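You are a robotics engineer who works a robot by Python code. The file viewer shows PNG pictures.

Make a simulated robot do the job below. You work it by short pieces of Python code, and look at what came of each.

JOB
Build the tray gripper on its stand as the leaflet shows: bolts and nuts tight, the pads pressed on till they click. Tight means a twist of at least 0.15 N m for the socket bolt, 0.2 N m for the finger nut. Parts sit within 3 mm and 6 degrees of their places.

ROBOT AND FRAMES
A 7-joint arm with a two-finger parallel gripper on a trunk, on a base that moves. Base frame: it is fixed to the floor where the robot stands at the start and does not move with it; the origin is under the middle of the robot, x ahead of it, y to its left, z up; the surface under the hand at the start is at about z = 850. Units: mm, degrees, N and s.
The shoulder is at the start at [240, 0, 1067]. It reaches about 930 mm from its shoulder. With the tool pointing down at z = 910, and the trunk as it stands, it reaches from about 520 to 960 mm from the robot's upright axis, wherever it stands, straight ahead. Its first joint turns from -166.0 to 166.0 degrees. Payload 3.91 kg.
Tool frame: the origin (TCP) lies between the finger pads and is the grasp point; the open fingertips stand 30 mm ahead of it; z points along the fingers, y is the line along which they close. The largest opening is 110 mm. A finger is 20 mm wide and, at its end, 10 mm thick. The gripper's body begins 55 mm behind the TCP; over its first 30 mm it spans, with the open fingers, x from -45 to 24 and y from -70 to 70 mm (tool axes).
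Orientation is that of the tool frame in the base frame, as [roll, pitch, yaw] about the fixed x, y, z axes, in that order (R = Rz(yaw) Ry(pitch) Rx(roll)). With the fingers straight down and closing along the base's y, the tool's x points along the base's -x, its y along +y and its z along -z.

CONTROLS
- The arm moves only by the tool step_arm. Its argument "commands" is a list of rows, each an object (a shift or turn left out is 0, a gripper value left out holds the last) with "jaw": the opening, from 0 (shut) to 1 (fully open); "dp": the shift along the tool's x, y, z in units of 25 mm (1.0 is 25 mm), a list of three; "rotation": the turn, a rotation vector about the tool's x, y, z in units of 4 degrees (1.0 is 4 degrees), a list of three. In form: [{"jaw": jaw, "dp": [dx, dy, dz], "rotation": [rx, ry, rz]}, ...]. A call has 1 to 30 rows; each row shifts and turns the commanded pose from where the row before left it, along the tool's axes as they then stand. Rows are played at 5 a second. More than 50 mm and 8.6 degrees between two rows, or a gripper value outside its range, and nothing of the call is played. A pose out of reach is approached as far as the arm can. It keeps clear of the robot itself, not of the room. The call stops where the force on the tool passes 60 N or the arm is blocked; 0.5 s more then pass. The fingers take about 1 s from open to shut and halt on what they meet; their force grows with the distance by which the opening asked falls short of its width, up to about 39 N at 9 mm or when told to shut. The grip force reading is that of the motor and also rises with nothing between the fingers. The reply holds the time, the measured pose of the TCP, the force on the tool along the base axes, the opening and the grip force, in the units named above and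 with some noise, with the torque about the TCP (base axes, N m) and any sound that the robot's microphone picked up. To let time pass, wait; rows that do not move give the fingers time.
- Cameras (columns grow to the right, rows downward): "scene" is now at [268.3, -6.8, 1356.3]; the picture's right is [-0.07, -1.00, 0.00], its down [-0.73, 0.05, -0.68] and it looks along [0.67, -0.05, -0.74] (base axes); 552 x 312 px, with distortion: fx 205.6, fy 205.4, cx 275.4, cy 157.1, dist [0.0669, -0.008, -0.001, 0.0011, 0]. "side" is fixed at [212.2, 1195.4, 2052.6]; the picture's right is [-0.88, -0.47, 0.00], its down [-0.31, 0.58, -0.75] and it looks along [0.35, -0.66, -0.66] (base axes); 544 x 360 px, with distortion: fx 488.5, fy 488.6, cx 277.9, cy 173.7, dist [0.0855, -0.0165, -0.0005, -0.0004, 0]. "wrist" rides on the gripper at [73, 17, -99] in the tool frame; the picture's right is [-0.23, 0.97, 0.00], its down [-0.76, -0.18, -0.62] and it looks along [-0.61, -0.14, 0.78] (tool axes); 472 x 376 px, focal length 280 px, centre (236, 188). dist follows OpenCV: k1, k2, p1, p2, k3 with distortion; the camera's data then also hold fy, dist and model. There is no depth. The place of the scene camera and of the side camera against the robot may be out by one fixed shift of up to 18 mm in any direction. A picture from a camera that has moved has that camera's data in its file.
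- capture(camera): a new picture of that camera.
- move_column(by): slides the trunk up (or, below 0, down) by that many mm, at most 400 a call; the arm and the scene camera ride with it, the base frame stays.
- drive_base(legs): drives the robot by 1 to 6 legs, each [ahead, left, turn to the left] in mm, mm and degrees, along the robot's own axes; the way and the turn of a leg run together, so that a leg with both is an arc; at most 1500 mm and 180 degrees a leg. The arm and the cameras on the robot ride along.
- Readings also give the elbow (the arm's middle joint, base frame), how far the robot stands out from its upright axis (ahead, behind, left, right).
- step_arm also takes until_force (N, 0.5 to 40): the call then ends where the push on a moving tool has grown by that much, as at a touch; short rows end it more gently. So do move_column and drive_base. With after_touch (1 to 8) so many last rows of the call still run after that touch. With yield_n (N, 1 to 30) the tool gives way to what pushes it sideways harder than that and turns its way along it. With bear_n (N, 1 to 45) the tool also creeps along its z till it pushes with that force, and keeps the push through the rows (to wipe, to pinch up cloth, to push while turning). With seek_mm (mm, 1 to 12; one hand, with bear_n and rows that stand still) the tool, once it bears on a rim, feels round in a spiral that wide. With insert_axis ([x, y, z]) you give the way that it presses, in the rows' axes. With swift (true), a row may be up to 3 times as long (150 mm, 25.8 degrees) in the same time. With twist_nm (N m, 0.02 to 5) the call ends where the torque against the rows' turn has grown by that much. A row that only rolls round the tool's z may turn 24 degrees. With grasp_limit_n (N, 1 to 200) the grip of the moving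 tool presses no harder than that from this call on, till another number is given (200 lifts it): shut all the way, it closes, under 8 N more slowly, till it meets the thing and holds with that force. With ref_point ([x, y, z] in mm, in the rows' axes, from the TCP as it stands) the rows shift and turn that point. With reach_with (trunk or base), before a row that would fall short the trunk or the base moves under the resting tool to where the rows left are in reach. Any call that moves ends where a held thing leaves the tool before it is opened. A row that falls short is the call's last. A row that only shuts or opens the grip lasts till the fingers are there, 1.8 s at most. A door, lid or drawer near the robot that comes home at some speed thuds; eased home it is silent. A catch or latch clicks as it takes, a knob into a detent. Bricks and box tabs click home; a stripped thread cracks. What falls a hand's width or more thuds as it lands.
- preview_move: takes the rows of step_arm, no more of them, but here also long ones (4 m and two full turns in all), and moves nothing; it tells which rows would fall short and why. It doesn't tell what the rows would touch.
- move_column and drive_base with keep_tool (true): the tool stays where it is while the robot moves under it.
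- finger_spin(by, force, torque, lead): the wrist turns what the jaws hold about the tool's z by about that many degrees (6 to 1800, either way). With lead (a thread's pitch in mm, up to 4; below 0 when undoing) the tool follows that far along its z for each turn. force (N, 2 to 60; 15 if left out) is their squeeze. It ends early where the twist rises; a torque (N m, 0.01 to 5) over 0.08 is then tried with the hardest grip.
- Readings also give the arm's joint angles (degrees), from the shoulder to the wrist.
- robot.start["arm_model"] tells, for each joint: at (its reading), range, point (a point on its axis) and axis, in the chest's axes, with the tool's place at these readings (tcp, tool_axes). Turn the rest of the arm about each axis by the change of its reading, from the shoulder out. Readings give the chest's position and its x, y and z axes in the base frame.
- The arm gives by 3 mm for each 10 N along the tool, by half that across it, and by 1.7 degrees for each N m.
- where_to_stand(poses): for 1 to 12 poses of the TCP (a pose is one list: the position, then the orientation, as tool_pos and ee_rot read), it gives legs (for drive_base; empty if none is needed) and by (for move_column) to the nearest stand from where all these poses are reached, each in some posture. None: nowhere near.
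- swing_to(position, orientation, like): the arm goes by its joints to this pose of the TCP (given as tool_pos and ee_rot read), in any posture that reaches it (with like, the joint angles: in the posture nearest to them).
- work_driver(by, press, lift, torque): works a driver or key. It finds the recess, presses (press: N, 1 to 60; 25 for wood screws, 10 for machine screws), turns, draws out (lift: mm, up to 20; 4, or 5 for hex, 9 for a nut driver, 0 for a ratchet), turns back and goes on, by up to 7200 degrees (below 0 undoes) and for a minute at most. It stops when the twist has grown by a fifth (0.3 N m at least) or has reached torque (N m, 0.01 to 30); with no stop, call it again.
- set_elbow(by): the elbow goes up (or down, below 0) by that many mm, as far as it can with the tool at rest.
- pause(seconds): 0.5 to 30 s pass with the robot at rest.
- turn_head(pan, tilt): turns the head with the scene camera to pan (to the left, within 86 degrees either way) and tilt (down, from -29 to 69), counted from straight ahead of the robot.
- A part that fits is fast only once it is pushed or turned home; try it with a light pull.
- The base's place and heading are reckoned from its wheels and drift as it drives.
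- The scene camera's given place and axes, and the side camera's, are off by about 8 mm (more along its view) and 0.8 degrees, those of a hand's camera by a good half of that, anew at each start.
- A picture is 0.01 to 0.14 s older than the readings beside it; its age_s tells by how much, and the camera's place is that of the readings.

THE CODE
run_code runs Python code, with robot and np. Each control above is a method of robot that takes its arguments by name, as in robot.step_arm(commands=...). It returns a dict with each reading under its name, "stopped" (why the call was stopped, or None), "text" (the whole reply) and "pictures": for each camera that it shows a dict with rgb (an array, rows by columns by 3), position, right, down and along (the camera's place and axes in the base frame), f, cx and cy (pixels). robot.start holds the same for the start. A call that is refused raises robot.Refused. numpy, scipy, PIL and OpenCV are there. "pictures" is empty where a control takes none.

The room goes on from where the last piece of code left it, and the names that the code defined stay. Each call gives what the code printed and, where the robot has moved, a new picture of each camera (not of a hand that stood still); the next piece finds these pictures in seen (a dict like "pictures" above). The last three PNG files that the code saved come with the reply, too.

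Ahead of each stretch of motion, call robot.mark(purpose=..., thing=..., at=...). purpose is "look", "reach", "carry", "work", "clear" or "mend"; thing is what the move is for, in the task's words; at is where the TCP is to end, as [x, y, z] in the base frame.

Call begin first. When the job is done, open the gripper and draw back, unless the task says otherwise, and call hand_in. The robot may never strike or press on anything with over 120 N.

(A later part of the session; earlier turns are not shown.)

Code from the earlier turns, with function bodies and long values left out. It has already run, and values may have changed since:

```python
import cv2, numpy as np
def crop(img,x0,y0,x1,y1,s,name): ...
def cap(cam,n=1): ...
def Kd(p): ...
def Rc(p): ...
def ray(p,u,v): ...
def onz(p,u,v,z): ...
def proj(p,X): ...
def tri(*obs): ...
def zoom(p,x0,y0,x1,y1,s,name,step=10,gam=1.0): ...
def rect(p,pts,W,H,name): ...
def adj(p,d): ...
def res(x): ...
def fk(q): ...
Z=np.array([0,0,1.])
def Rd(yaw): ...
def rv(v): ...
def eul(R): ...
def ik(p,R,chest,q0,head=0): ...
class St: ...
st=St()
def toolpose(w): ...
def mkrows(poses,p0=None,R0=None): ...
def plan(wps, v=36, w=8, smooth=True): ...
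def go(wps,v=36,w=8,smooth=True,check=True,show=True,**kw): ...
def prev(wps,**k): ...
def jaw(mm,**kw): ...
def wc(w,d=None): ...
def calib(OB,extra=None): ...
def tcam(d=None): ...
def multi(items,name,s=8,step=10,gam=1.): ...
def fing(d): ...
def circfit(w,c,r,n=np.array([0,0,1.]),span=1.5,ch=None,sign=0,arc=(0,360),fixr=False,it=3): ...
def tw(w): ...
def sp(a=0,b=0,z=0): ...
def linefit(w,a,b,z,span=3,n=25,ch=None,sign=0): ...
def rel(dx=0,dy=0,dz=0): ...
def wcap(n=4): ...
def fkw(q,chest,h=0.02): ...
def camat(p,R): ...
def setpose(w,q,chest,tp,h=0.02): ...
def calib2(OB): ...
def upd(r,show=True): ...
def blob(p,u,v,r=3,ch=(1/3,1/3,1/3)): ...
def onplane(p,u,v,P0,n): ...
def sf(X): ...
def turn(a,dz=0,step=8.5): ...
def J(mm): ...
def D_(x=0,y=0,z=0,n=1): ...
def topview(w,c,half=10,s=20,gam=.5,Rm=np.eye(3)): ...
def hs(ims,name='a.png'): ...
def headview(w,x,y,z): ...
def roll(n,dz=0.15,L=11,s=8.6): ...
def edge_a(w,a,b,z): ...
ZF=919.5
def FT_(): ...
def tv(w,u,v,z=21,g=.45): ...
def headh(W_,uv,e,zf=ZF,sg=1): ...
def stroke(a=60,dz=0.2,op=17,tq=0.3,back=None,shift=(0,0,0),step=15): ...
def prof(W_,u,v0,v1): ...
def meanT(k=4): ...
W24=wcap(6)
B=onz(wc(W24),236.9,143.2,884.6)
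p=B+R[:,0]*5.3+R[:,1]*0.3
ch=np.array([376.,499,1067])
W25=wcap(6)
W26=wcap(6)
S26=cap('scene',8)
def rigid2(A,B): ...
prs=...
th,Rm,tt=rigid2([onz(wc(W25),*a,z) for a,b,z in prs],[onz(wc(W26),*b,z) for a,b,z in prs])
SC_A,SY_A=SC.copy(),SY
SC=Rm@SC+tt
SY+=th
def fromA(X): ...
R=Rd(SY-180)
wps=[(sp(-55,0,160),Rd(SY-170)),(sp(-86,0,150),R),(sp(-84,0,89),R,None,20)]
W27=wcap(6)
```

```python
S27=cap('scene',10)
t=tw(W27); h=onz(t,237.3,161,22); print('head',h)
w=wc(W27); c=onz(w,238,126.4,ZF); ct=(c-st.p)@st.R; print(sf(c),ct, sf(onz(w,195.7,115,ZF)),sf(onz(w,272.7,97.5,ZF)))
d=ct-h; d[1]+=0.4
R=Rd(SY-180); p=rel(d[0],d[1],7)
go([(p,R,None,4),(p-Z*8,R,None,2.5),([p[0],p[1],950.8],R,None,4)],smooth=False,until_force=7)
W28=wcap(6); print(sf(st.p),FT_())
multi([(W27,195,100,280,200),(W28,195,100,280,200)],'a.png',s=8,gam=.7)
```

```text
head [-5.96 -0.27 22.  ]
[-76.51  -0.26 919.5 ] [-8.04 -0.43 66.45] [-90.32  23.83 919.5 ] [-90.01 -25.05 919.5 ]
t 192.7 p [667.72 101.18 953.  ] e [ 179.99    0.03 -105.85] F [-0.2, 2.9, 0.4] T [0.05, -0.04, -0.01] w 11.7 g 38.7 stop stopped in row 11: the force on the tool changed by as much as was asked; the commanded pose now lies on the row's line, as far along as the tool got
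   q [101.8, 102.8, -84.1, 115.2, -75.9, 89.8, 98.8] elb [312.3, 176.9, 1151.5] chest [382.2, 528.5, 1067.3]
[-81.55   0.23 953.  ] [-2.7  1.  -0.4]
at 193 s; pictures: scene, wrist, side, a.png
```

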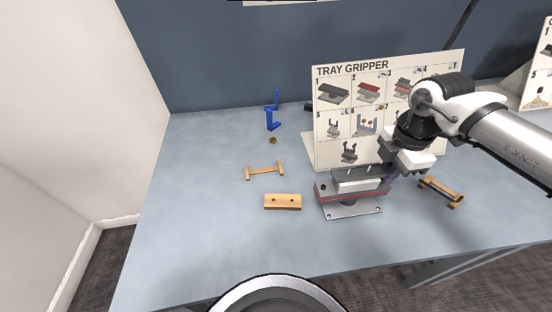

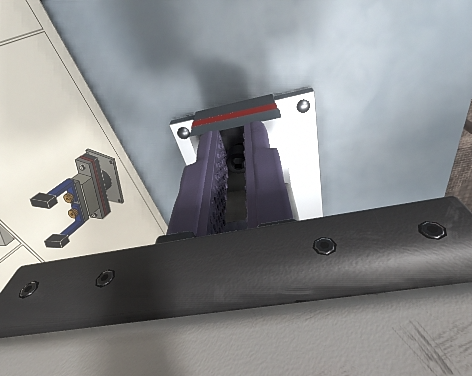

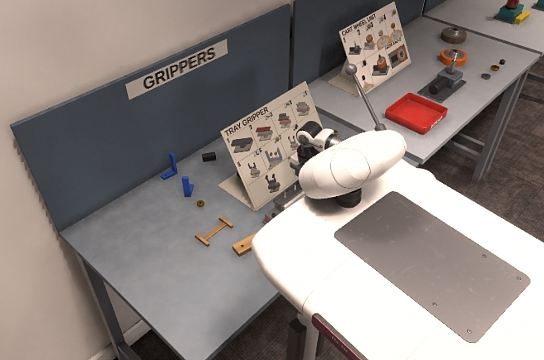

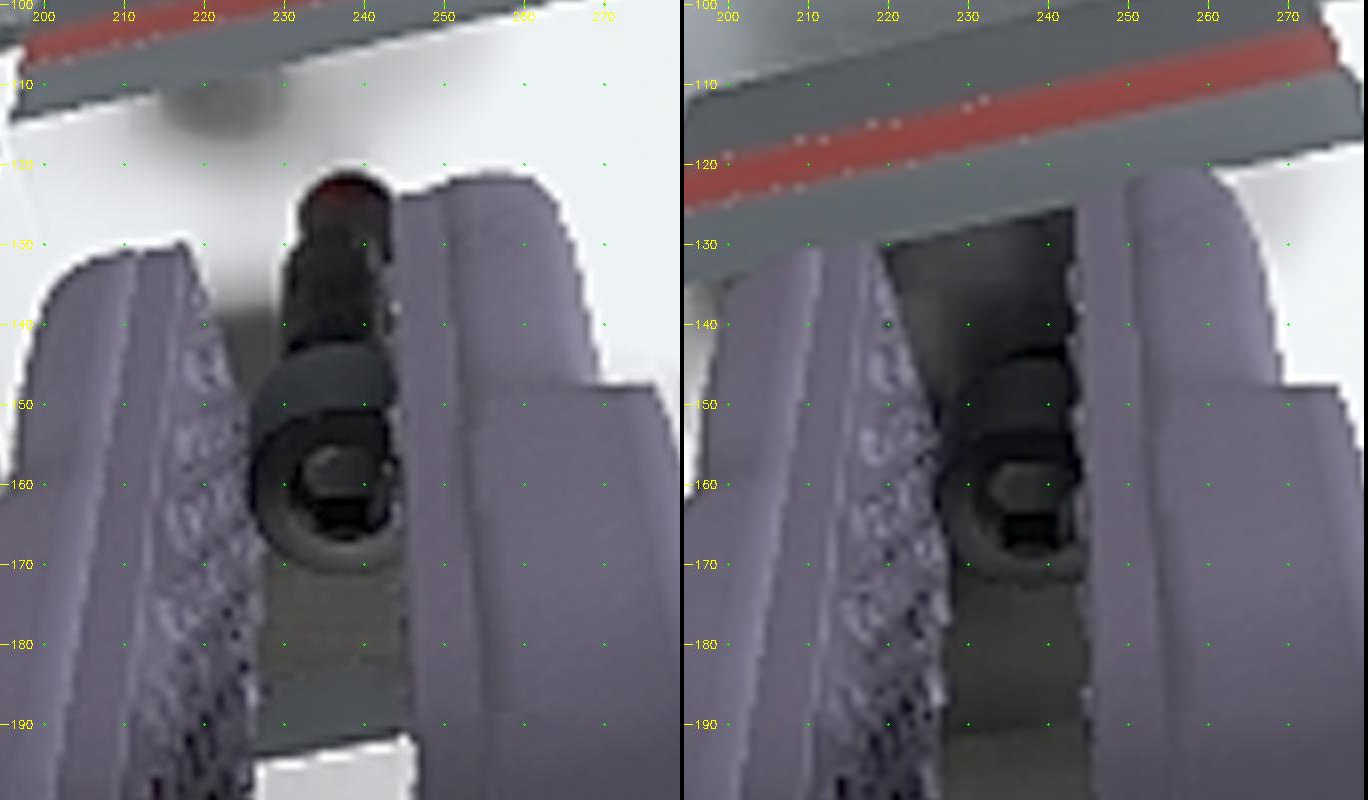

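```python
robot.mark(purpose='work',thing='socket bolt',at=list(sp(-81.5,0,54)))
ref=[-6,0,26]
upd(robot.step_arm(commands=D_(-0.8,0.2,1.3)+turn(29,0.1),ref_point=ref,twist_nm=0.15)); print(FT_())
def strokes(k,a=58,dz=0.2,up=0.2,op=17):
    rows=[]
    for i in range(k): rows+=J(op)+turn(-a,-up,step=20)+J(0)+turn(a,dz,step=15)
    r=upd(robot.step_arm(commands=rows,ref_point=ref,swift=True),False)
    print(r['t'],'yaw',eul(st.R)[2].round(1),'p',sf(st.p).round(1),'F',FT_(),'T',r['ft_torque'],'w',r['width'],r['stopped'])
strokes(3,dz=0.9,up=0.7)
Wa_=wcap()
strokes(3)
Wb_=wcap()
multi([(Wa_,200,110,270,190),(Wb_,200,110,270,190)],'b.png',s=10,gam=.55)
```

```text
t 194.0 p [664.67 102.37 952.39] e [-179.71    0.04 -134.81] F [2.0, -1.0, 4.7] T [0.02, -0.14, 0.0] w 11.7 g 38.9 stop None
   q [102.8, 105.6, -85.7, 115.9, -74.2, 86.8, 127.0] elb [308.9, 184.8, 1166.5] chest [382.3, 528.5, 1067.4]
[-0.7 -2.1 -4.7]
202.3 yaw -134.4 p [-81.   -3.2 951.1] F [-1.2 -1.5 -2.5] T [-0.01, -0.16, -0.02] w 11.9 None
210.3 yaw -134.2 p [-80.6  -2.6 950.7] F [-3.8 -2.7 -0.4] T [-0.08, -0.06, 0.13] w 11.9 None
at 210 s; pictures: scene, wrist, side, b.png
```

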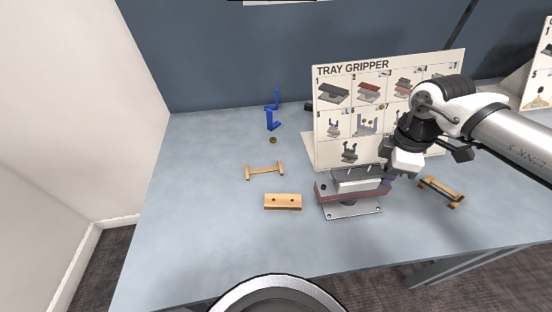

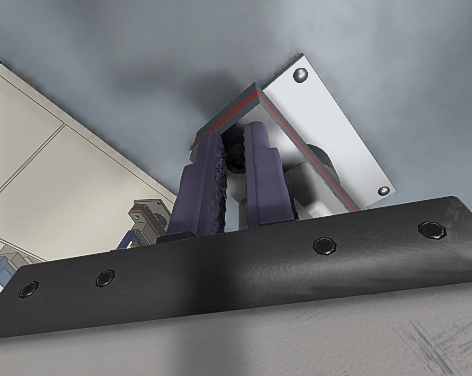

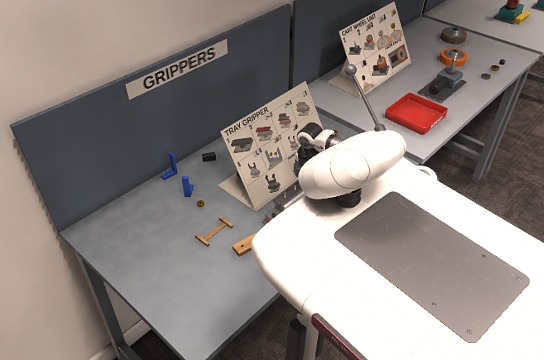

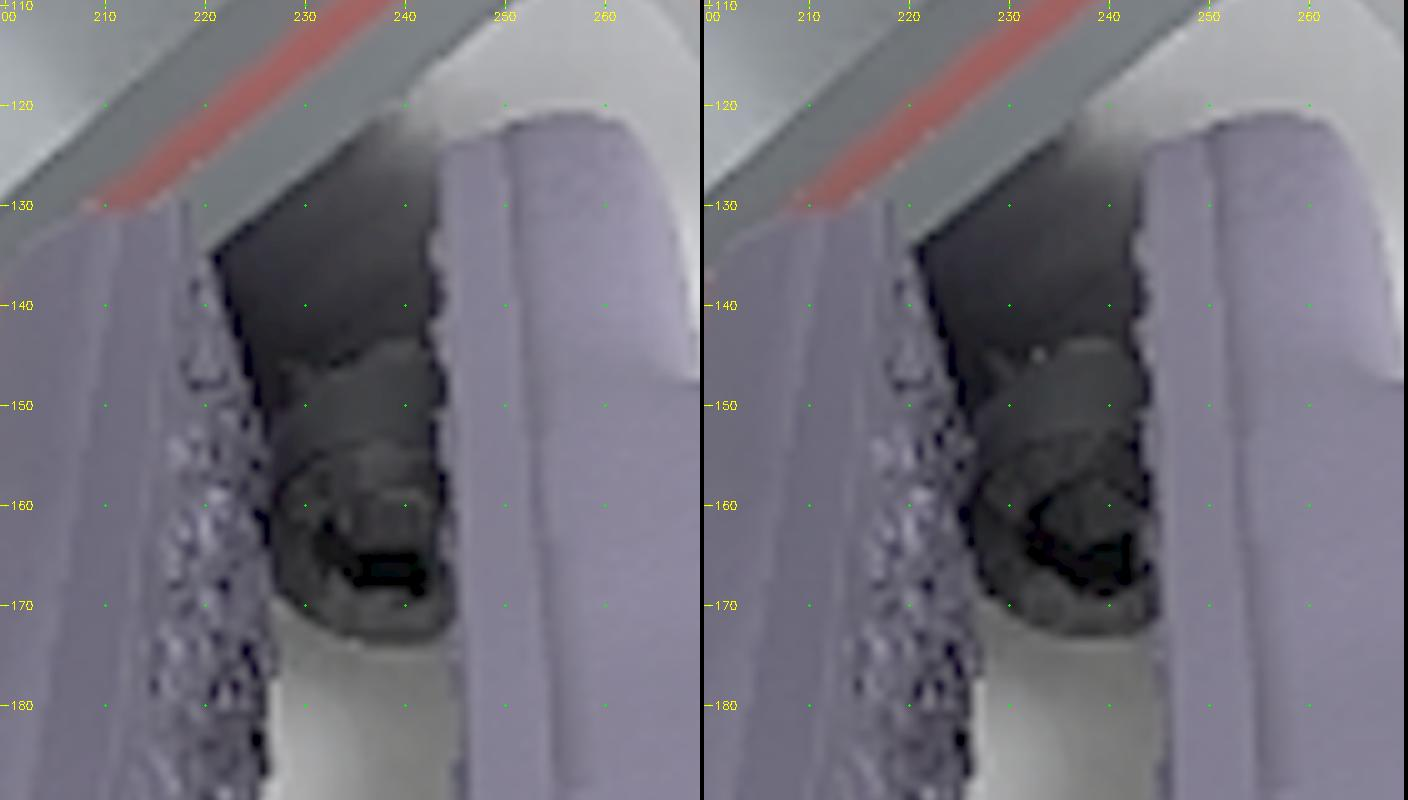

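```python
def strokes(k,a=55,dz=0.2,up=0.2,op=17,first=None,shift=(0,0,0)):
    rows=[]
    for i in range(k):
        b=turn(-(first if (first and i==0) else a),-up,step=20)
        if i==0: b[1]['dp']=list(np.array(b[1]['dp'])+np.array(shift)/25)
        rows+=J(op)+b+J(0)+turn(a,dz,step=15)
    r=upd(robot.step_arm(commands=rows,ref_point=ref,swift=True),False)
    print(r['t'],'yaw',eul(st.R)[2].round(1),'p',sf(st.p).round(1),'F',FT_(),'T',r['ft_torque'],'w',r['width'],r['stopped'])
    return r['ft_torque'][2]>0.09 or r['stopped'] or np.linalg.norm(r['contact_force'])>8
ims=[]
for j in range(4):
    bad=strokes(3,first=57 if j==0 else None,shift=(0,0,-0.4) if j==0 else (0,0,0))
    ims.append((wcap(),205,110,260,190))
    if bad: break
multi(ims,'b.png',s=7,gam=.55)
```

```text
218.8 yaw -132.2 p [-80.6  -2.  949.9] F [-5.  -4.4 -4.7] T [0.0, 0.0, 0.21] w 11.5 None
at 219 s; pictures: scene, wrist, side, b.png
```

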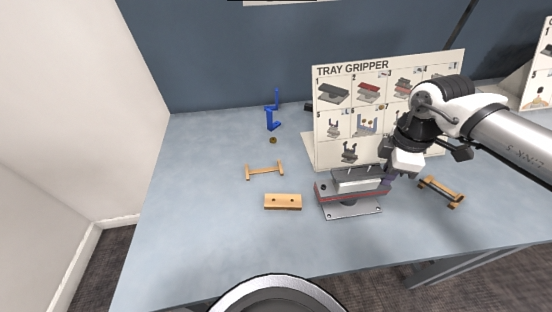

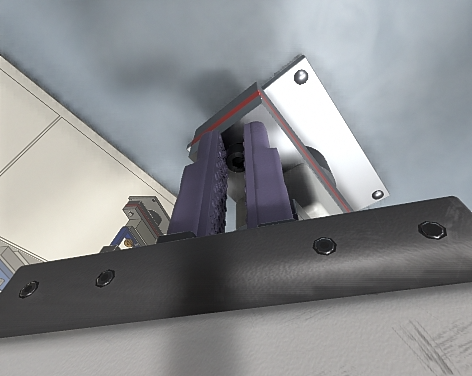

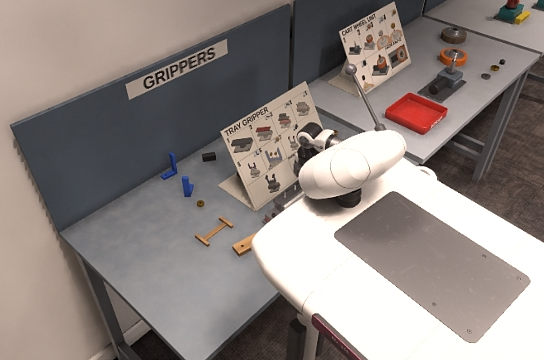

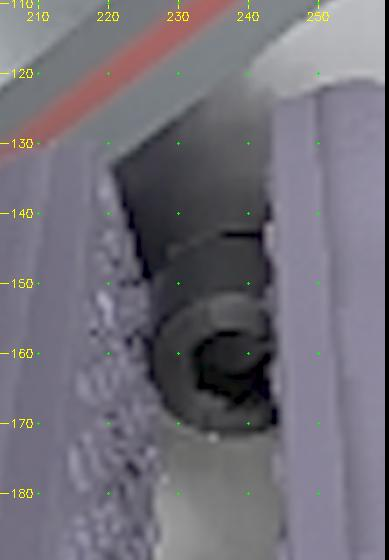

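```python
upd(robot.step_arm(commands=J(17)+turn(-52,-2.0,step=18),ref_point=ref,swift=True)); print(FT_(),sf(st.p))
Wa_=wcap()
upd(robot.step_arm(commands=J(0)),False); print(FT_(),st.r['ft_torque'])
upd(robot.step_arm(commands=turn(52,0.2,step=13),ref_point=ref,swift=True,twist_nm=0.13)); print(FT_(),sf(st.p))
Wb_=wcap()
multi([(Wa_,200,110,270,190),(Wb_,200,110,270,190)],'b.png',s=10,gam=.55)
```

```text
t 221.0 p [668.92 100.62 951.26] e [-179.84    0.11  -80.68] F [0.9, -0.4, -0.2] T [-0.03, 0.01, 0.0] w 17.8 g 0.0 stop None
   q [101.5, 101.2, -83.2, 115.1, -76.8, 91.2, 74.0] elb [315.3, 177.1, 1139.7] chest [381.7, 527.6, 1065.8]
[ 0.5 -0.8  0.2] [-81.76   1.54 951.26]
[-0.7 -3.4  0.7] [-0.02, -0.1, 0.01]
t 222.9 p [665.93 102.85 950.51] e [-179.62    0.39 -132.63] F [5.9, 0.3, 0.9] T [0.02, -0.13, 0.02] w 11.6 g 39.3 stop None
   q [102.9, 105.4, -85.7, 116.0, -74.1, 86.5, 124.9] elb [312.2, 184.9, 1162.8] chest [382.9, 528.4, 1065.8]
[-4.2 -4.1 -0.8] [-80.43  -1.95 950.51]
at 223 s; pictures: scene, wrist, side, b.png
```

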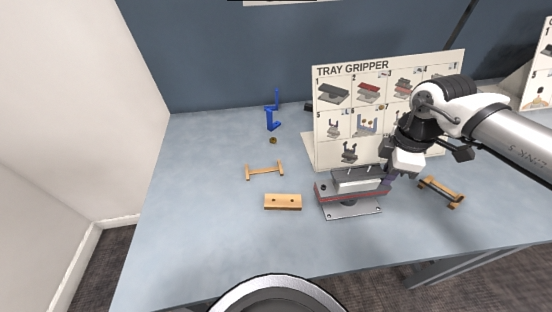

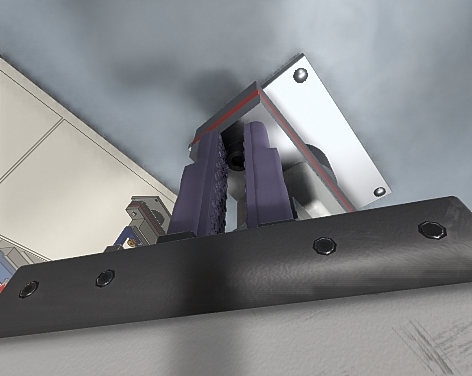

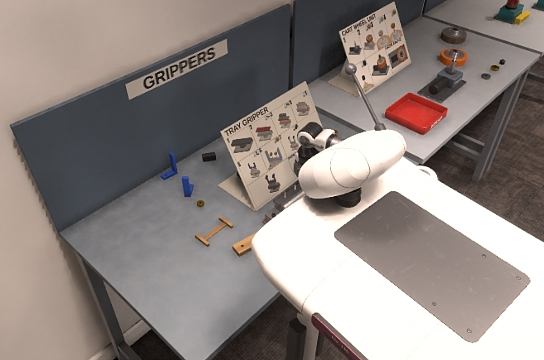

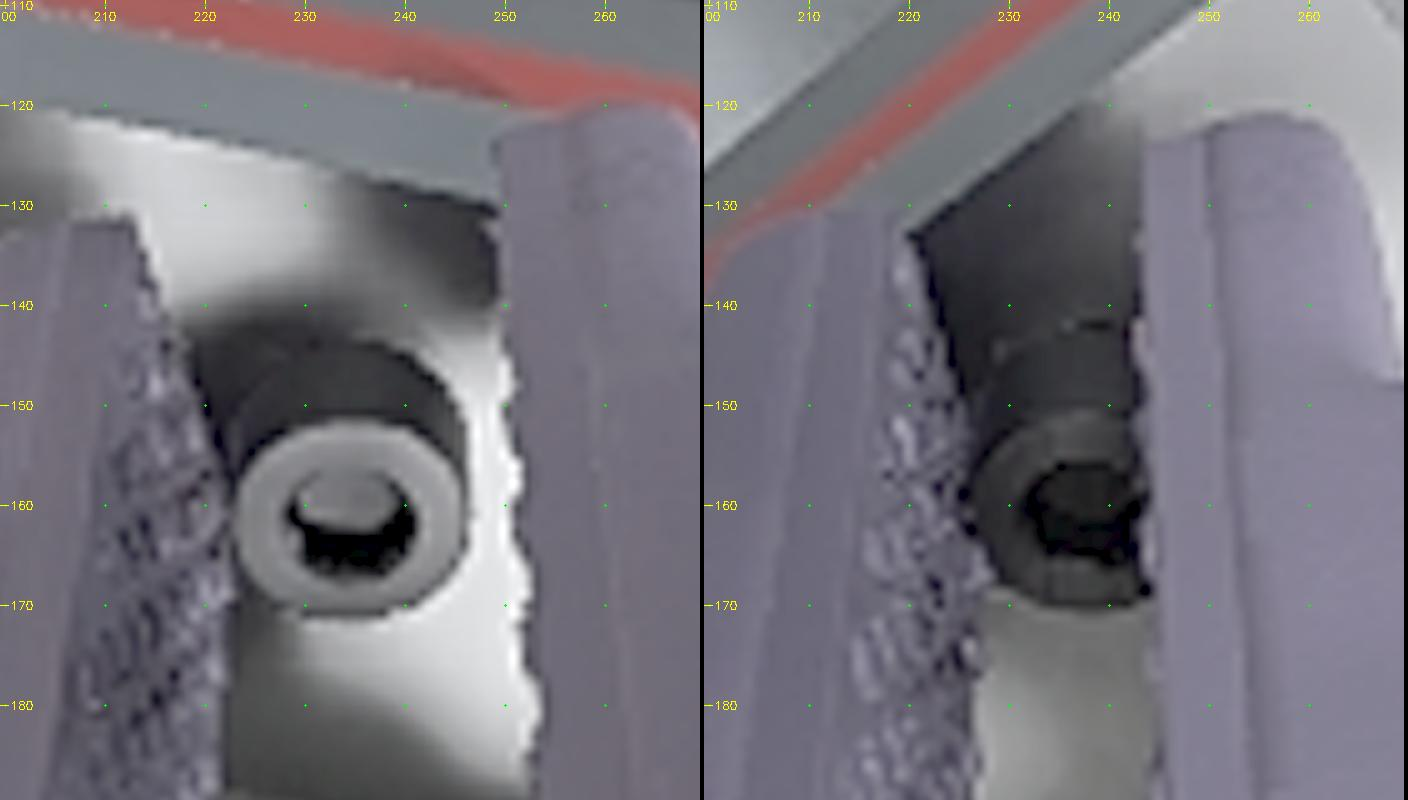

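```python
ims=[]
for j in range(3):
    F=FT_(); sh=(np.clip((F[0]+2)*0.2,-.6,.6),np.clip(F[1]*0.3,-1.4,1.4),np.clip(st.p[2]-951.2,-1,0.3))
    bad=strokes(3,a=56,first=55 if j==0 else None,shift=sh)
    ims.append((wcap(),205,110,260,190))
    if bad: break
multi(ims,'b.png',s=7,gam=.55)
```

```text
231.4 yaw -134.2 p [-81.3  -1.7 952.7] F [ 3.  -0.8 -3.6] T [-0.03, 0.0, 0.02] w 12.1 None
239.9 yaw -133.9 p [-80.3  -2.3 952.4] F [-2.9  3.1 -0.1] T [0.04, -0.01, 0.06] w 12.2 None
248.2 yaw -134.2 p [-79.7  -1.9 951.8] F [-1.3 -2.  -3.1] T [-0.01, 0.01, -0.01] w 11.5 None
at 248 s; pictures: scene, wrist, side, b.png
```

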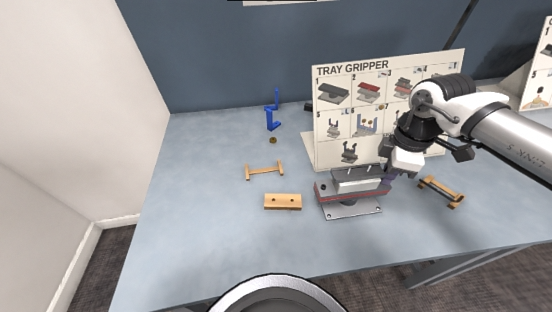

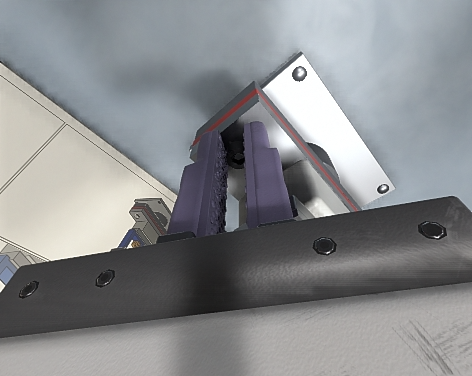

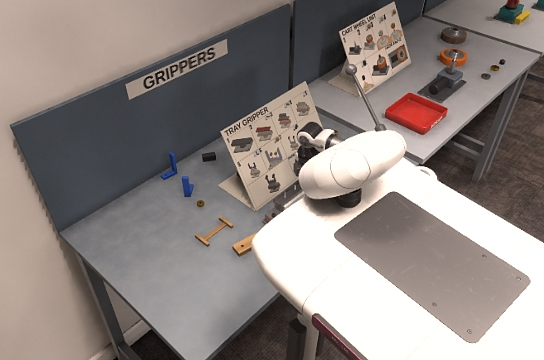

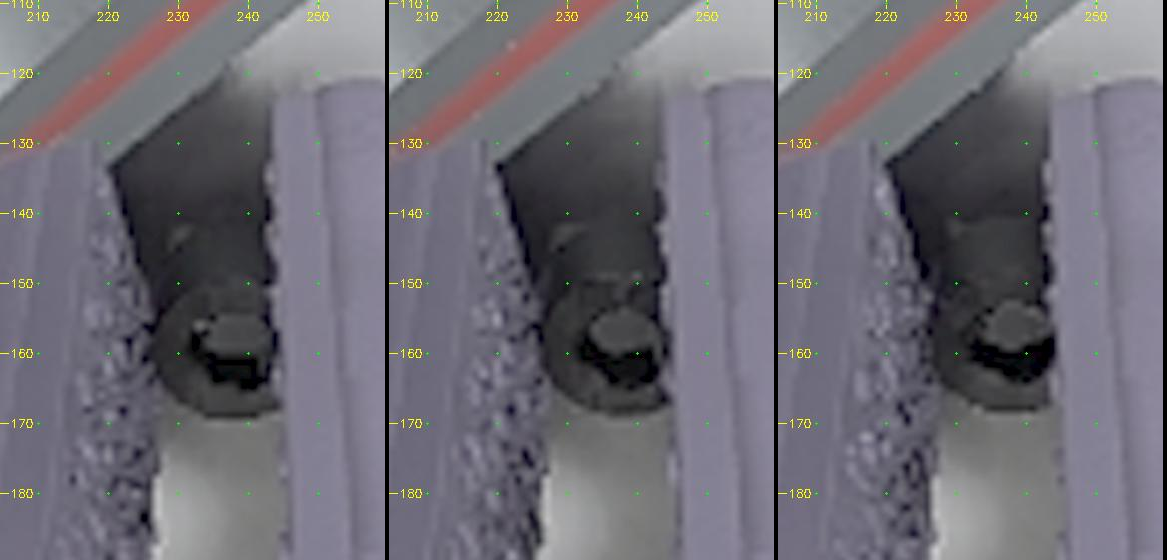

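```python
def wstroke(a,back,tq,shift=(0,0,0),step=13,op=17,dz=0.17):
    b=turn(-back,-dz,step=18); b[len(b)//2]['dp']=list(np.array(b[len(b)//2]['dp'])+np.array(shift)/25)
    robot.step_arm(commands=J(op)+b+J(0),ref_point=ref,swift=True)
    r=upd(robot.step_arm(commands=turn(a,dz,step=step),ref_point=ref,swift=step>8.6,twist_nm=tq),False)
    print(r['t'],'yaw',eul(st.R)[2].round(1),'p',sf(st.p).round(1),'F',FT_(),'T',r['ft_torque'],'w',r['width'],r['stopped'])
    return r['stopped'] or r['ft_torque'][2]>0.09 or np.linalg.norm(r['contact_force'])>7
ref=[-5.5,0,26]
for j in range(8):
    if wstroke(52,54 if j==0 else 52,0.13,shift=(-0.3,-0.2,0.2) if j==0 else (0,0,0)): break
Wb_=wcap(6); multi([(Wb_,200,110,270,190)],'b.png',s=10,gam=.55)
```

```text
252.6 yaw -132.1 p [-80.7  -1.5 951.3] F [-1.6 -4.2 -0.1] T [0.05, 0.01, 0.04] w 11.4 None
255.9 yaw -132.1 p [-80.5  -2.3 950.5] F [-1.4 -1.3 -0.8] T [0.01, 0.0, -0.03] w 11.6 None
259.0 yaw -132.0 p [-80.   -1.9 950.2] F [-1.2 -3.1  0.4] T [0.02, 0.02, -0.03] w 11.7 None
262.0 yaw -132.0 p [-80.7  -2.7 950. ] F [ 0.4 -1.2 -1. ] T [-0.01, 0.0, -0.03] w 12.0 None
265.2 yaw -132.0 p [-80.7  -2.7 951.1] F [-0.5 -2.4  0.5] T [-0.01, -0.01, -0.02] w 12.0 None
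268.6 yaw -131.9 p [-79.9  -2.  950.9] F [-3.8 -0.1 -1. ] T [0.06, -0.01, 0.02] w 12.2 None
271.7 yaw -131.9 p [-80.   -1.  952.3] F [ 1.5 -0.6 -0.4] T [-0.12, -0.09, 0.0] w 11.7 None
274.7 yaw -95.2 p [-80.1   1.7 952.7] F [ 0.7  0.1 -0.3] T [0.05, 0.06, -0.1] w 10.6 stopped in row 3: the torque grew by the amount asked; the commanded pose is now the measured one
at 275 s; pictures: scene, wrist, side, b.png
```

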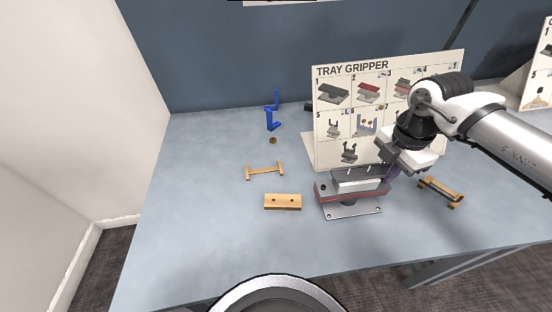

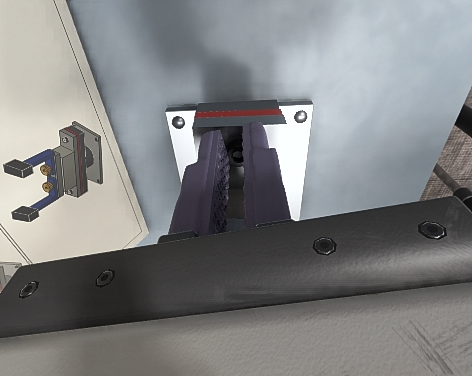

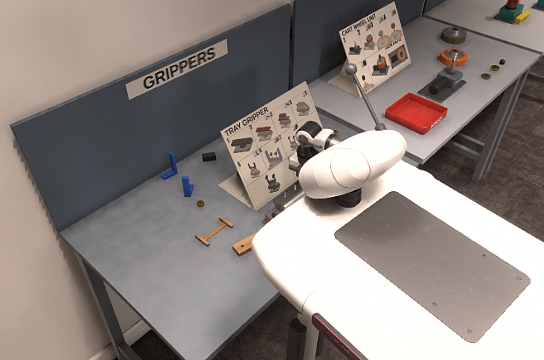

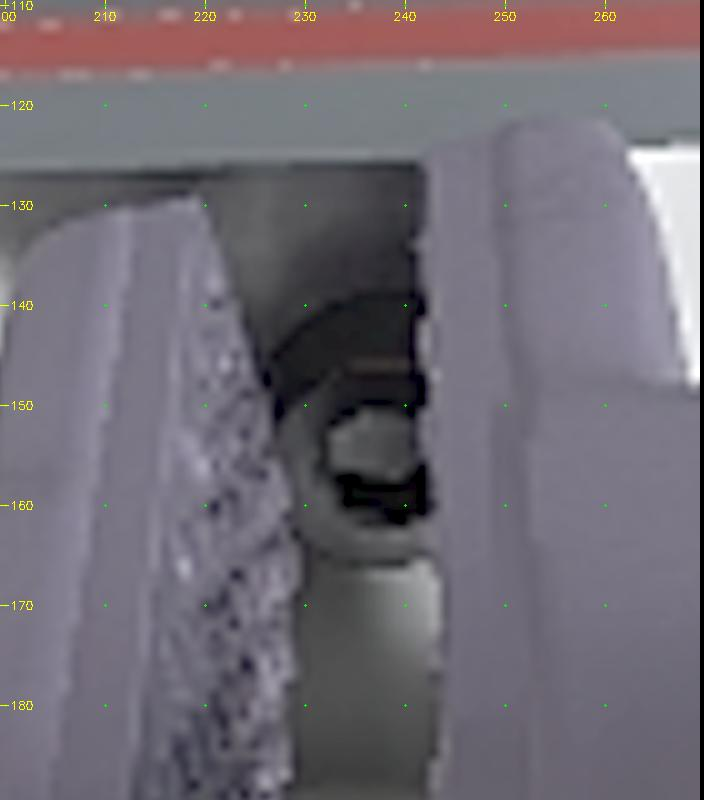

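```python
t=tw(Wb_); h=onz(t,237.6,156,st.p[2]-927.3); print(h)
ref=[-2,0,26]
upd(robot.step_arm(commands=J(17)+[{'dp':[(h[0]+2.3)/50,(h[1]+.2)/50,(st.p[2]-950.4)/50],'rotation':[0,0,-2.5/4]}]*2)); print(FT_(),sf(st.p))
Wa_=wcap()
upd(robot.step_arm(commands=J(0)),False); print(FT_(),st.r['ft_torque'],st.r['width'])
for i in range(6):
    r=upd(robot.step_arm(commands=turn(5.3,0,step=6),ref_point=ref),False); print(r['t'],'yaw',eul(st.R)[2].round(1),'p',sf(st.p).round(1),'F',FT_(),'T',r['ft_torque'],'w',r['width'],r['stopped'])
Wb_=wcap(); multi([(Wa_,200,110,270,190),(Wb_,200,110,270,190)],'b.png',s=10,gam=.55)
```

```text
[-5.1   0.09 25.4 ]
t 276.2 p [670.14 104.77 949.74] e [-179.86   -0.19  -90.16] F [0.0, 0.0, 0.9] T [-0.07, -0.02, 0.02] w 17.7 g 0.0 stop None
   q [101.5, 101.0, -83.2, 115.8, -77.3, 91.1, 84.2] elb [316.1, 176.9, 1141.6] chest [382.5, 529.3, 1066.1]
[ 0.  -0.  -0.9] [-77.44   1.57 949.74]
[ 0.3  0.3 -0.1] [-0.01, 0.03, 0.03] 11.4
277.5 yaw -94.8 p [-77.7   1.3 949.5] F [ 0.4  0.8 -0.4] T [-0.02, 0.06, 0.13] w 11.4 None
278.0 yaw -100.2 p [-77.9   0.8 949.6] F [ 0.7  2.2 -1. ] T [0.0, 0.0, 0.14] w 11.4 None
278.5 yaw -105.7 p [-77.6   0.5 949.7] F [-0.2  0.4 -0.3] T [-0.02, -0.01, 0.21] w 11.5 None
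279.0 yaw -110.8 p [-77.8   0.2 949.6] F [-0.4  1.5  0.3] T [-0.07, 0.01, 0.17] w 11.6 None
279.5 yaw -116.1 p [-77.7  -0.1 949.8] F [0.6 2.4 0.3] T [-0.03, -0.02, 0.23] w 11.4 None
280.0 yaw -121.4 p [-77.6  -0.3 949.7] F [-0.5  1.8 -0.1] T [-0.04, 0.04, 0.24] w 11.5 None
at 280 s; pictures: scene, wrist, side, b.png
```

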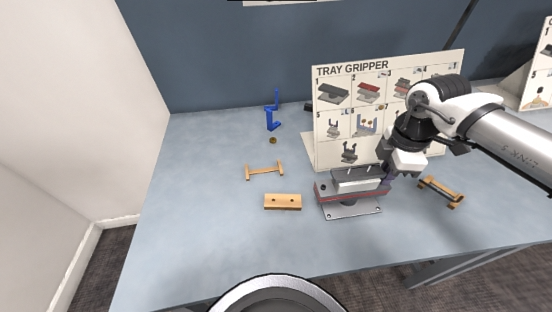

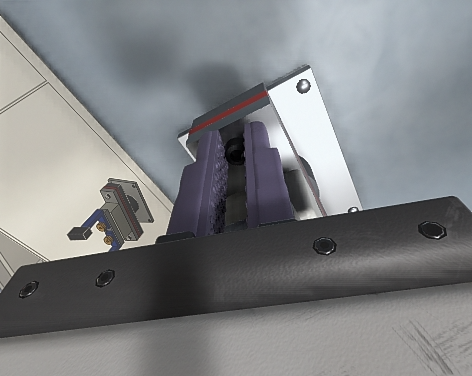

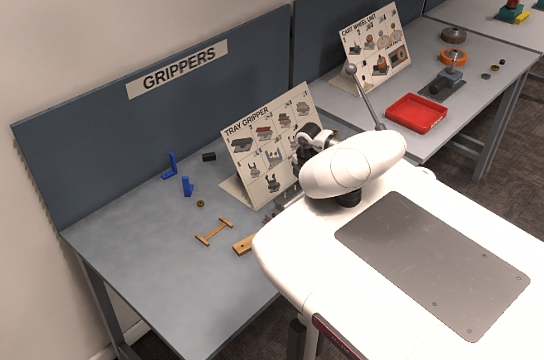

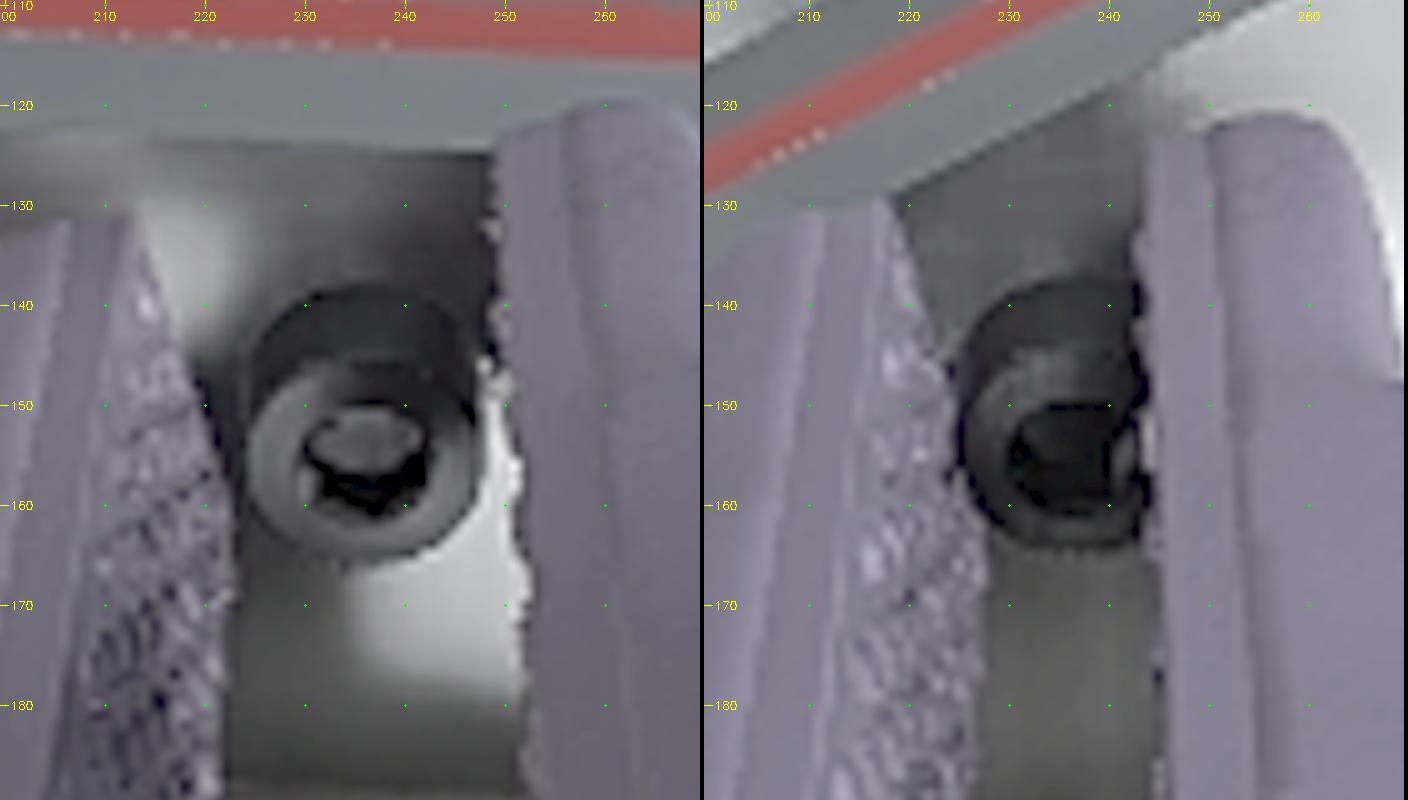

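```python
upd(robot.step_arm(commands=J(17)+turn(-31.5,-1.1,step=8.5),ref_point=ref)); print(FT_(),sf(st.p))
Wc_=wcap(6)
upd(robot.step_arm(commands=J(0)),False); print(FT_(),st.r['ft_torque'],st.r['width'])
for i in range(6):
    r=upd(robot.step_arm(commands=turn(5,0,step=6),ref_point=ref),False); print(r['t'],'yaw',eul(st.R)[2].round(1),'p',sf(st.p).round(1),'F',FT_(),'T',r['ft_torque'],'w',r['width'],r['stopped'])
Wd_=wcap(); multi([(Wa_,215,130,260,175),(Wc_,215,130,260,175),(Wd_,215,130,260,175)],'b.png',s=11,gam=.55)
```

```text
t 282.0 p [669.23 105.37 951.1 ] e [-179.97   -0.21  -90.34] F [-0.3, 0.1, 0.4] T [0.02, -0.02, 0.0] w 16.8 g 0.0 stop None
   q [101.6, 101.0, -82.9, 115.9, -77.2, 91.4, 84.4] elb [316.3, 176.2, 1138.9] chest [382.5, 529.3, 1065.9]
[-0.1  0.3 -0.4] [-77.11   0.53 951.1 ]
[ 0.3 -3.   0.1] [-0.01, 0.0, -0.03] 11.7
283.5 yaw -94.8 p [-77.2   0.9 951.6] F [-0.4 -2.2 -0.4] T [0.0, -0.03, 0.11] w 11.5 None
284.1 yaw -100.0 p [-76.4   0.3 951.5] F [ 0.6 -1.3 -0.6] T [-0.04, -0.13, 0.11] w 11.5 None
284.6 yaw -105.1 p [-77.6   0.2 951.8] F [-2.9 -1.  -0.3] T [0.04, -0.01, 0.15] w 11.5 None
285.1 yaw -109.9 p [-78.1   0.3 951.7] F [-1.1 -0.1  0.9] T [0.02, 0.04, 0.17] w 11.6 None
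285.7 yaw -115.1 p [-78.4  -0.4 951.6] F [0.1 0.5 0.6] T [0.01, 0.02, 0.24] w 11.7 None
286.2 yaw -120.0 p [-77.6  -0.4 951.7] F [-0.6  0.8 -0.3] T [-0.02, 0.05, 0.24] w 12.0 None
at 286 s; pictures: scene, wrist, side, b.png
```

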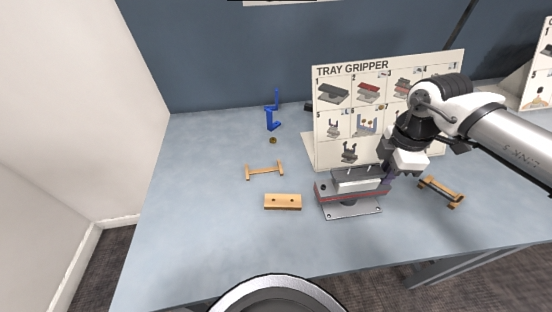

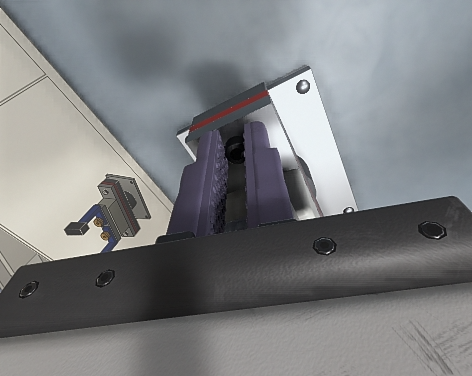

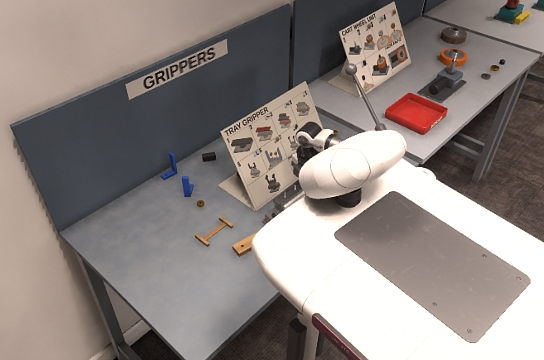

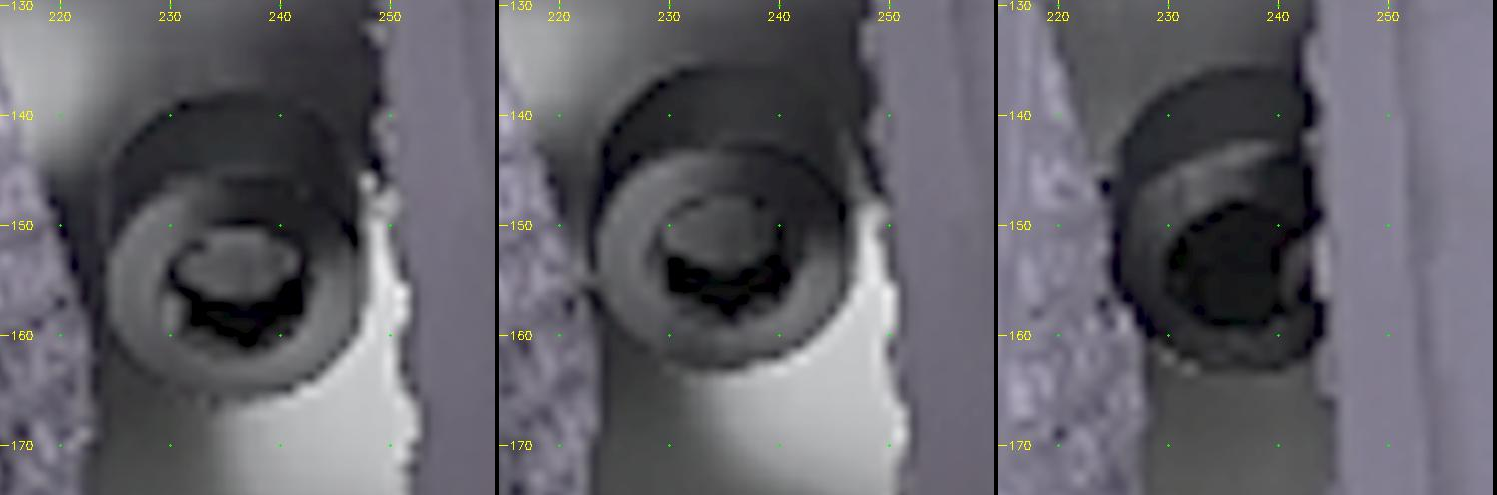

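```python
S28=cap('scene',10); D28=cap('side',10)
zoom(S28,250,80,330,150,14,'a.png',step=5)
zoom(D28,155,145,225,210,15,'b.png',step=5)
zoom(W28,20,140,130,260,8,'c.png')
```

```text
at 286 s; pictures: a.png, b.png, c.png
```

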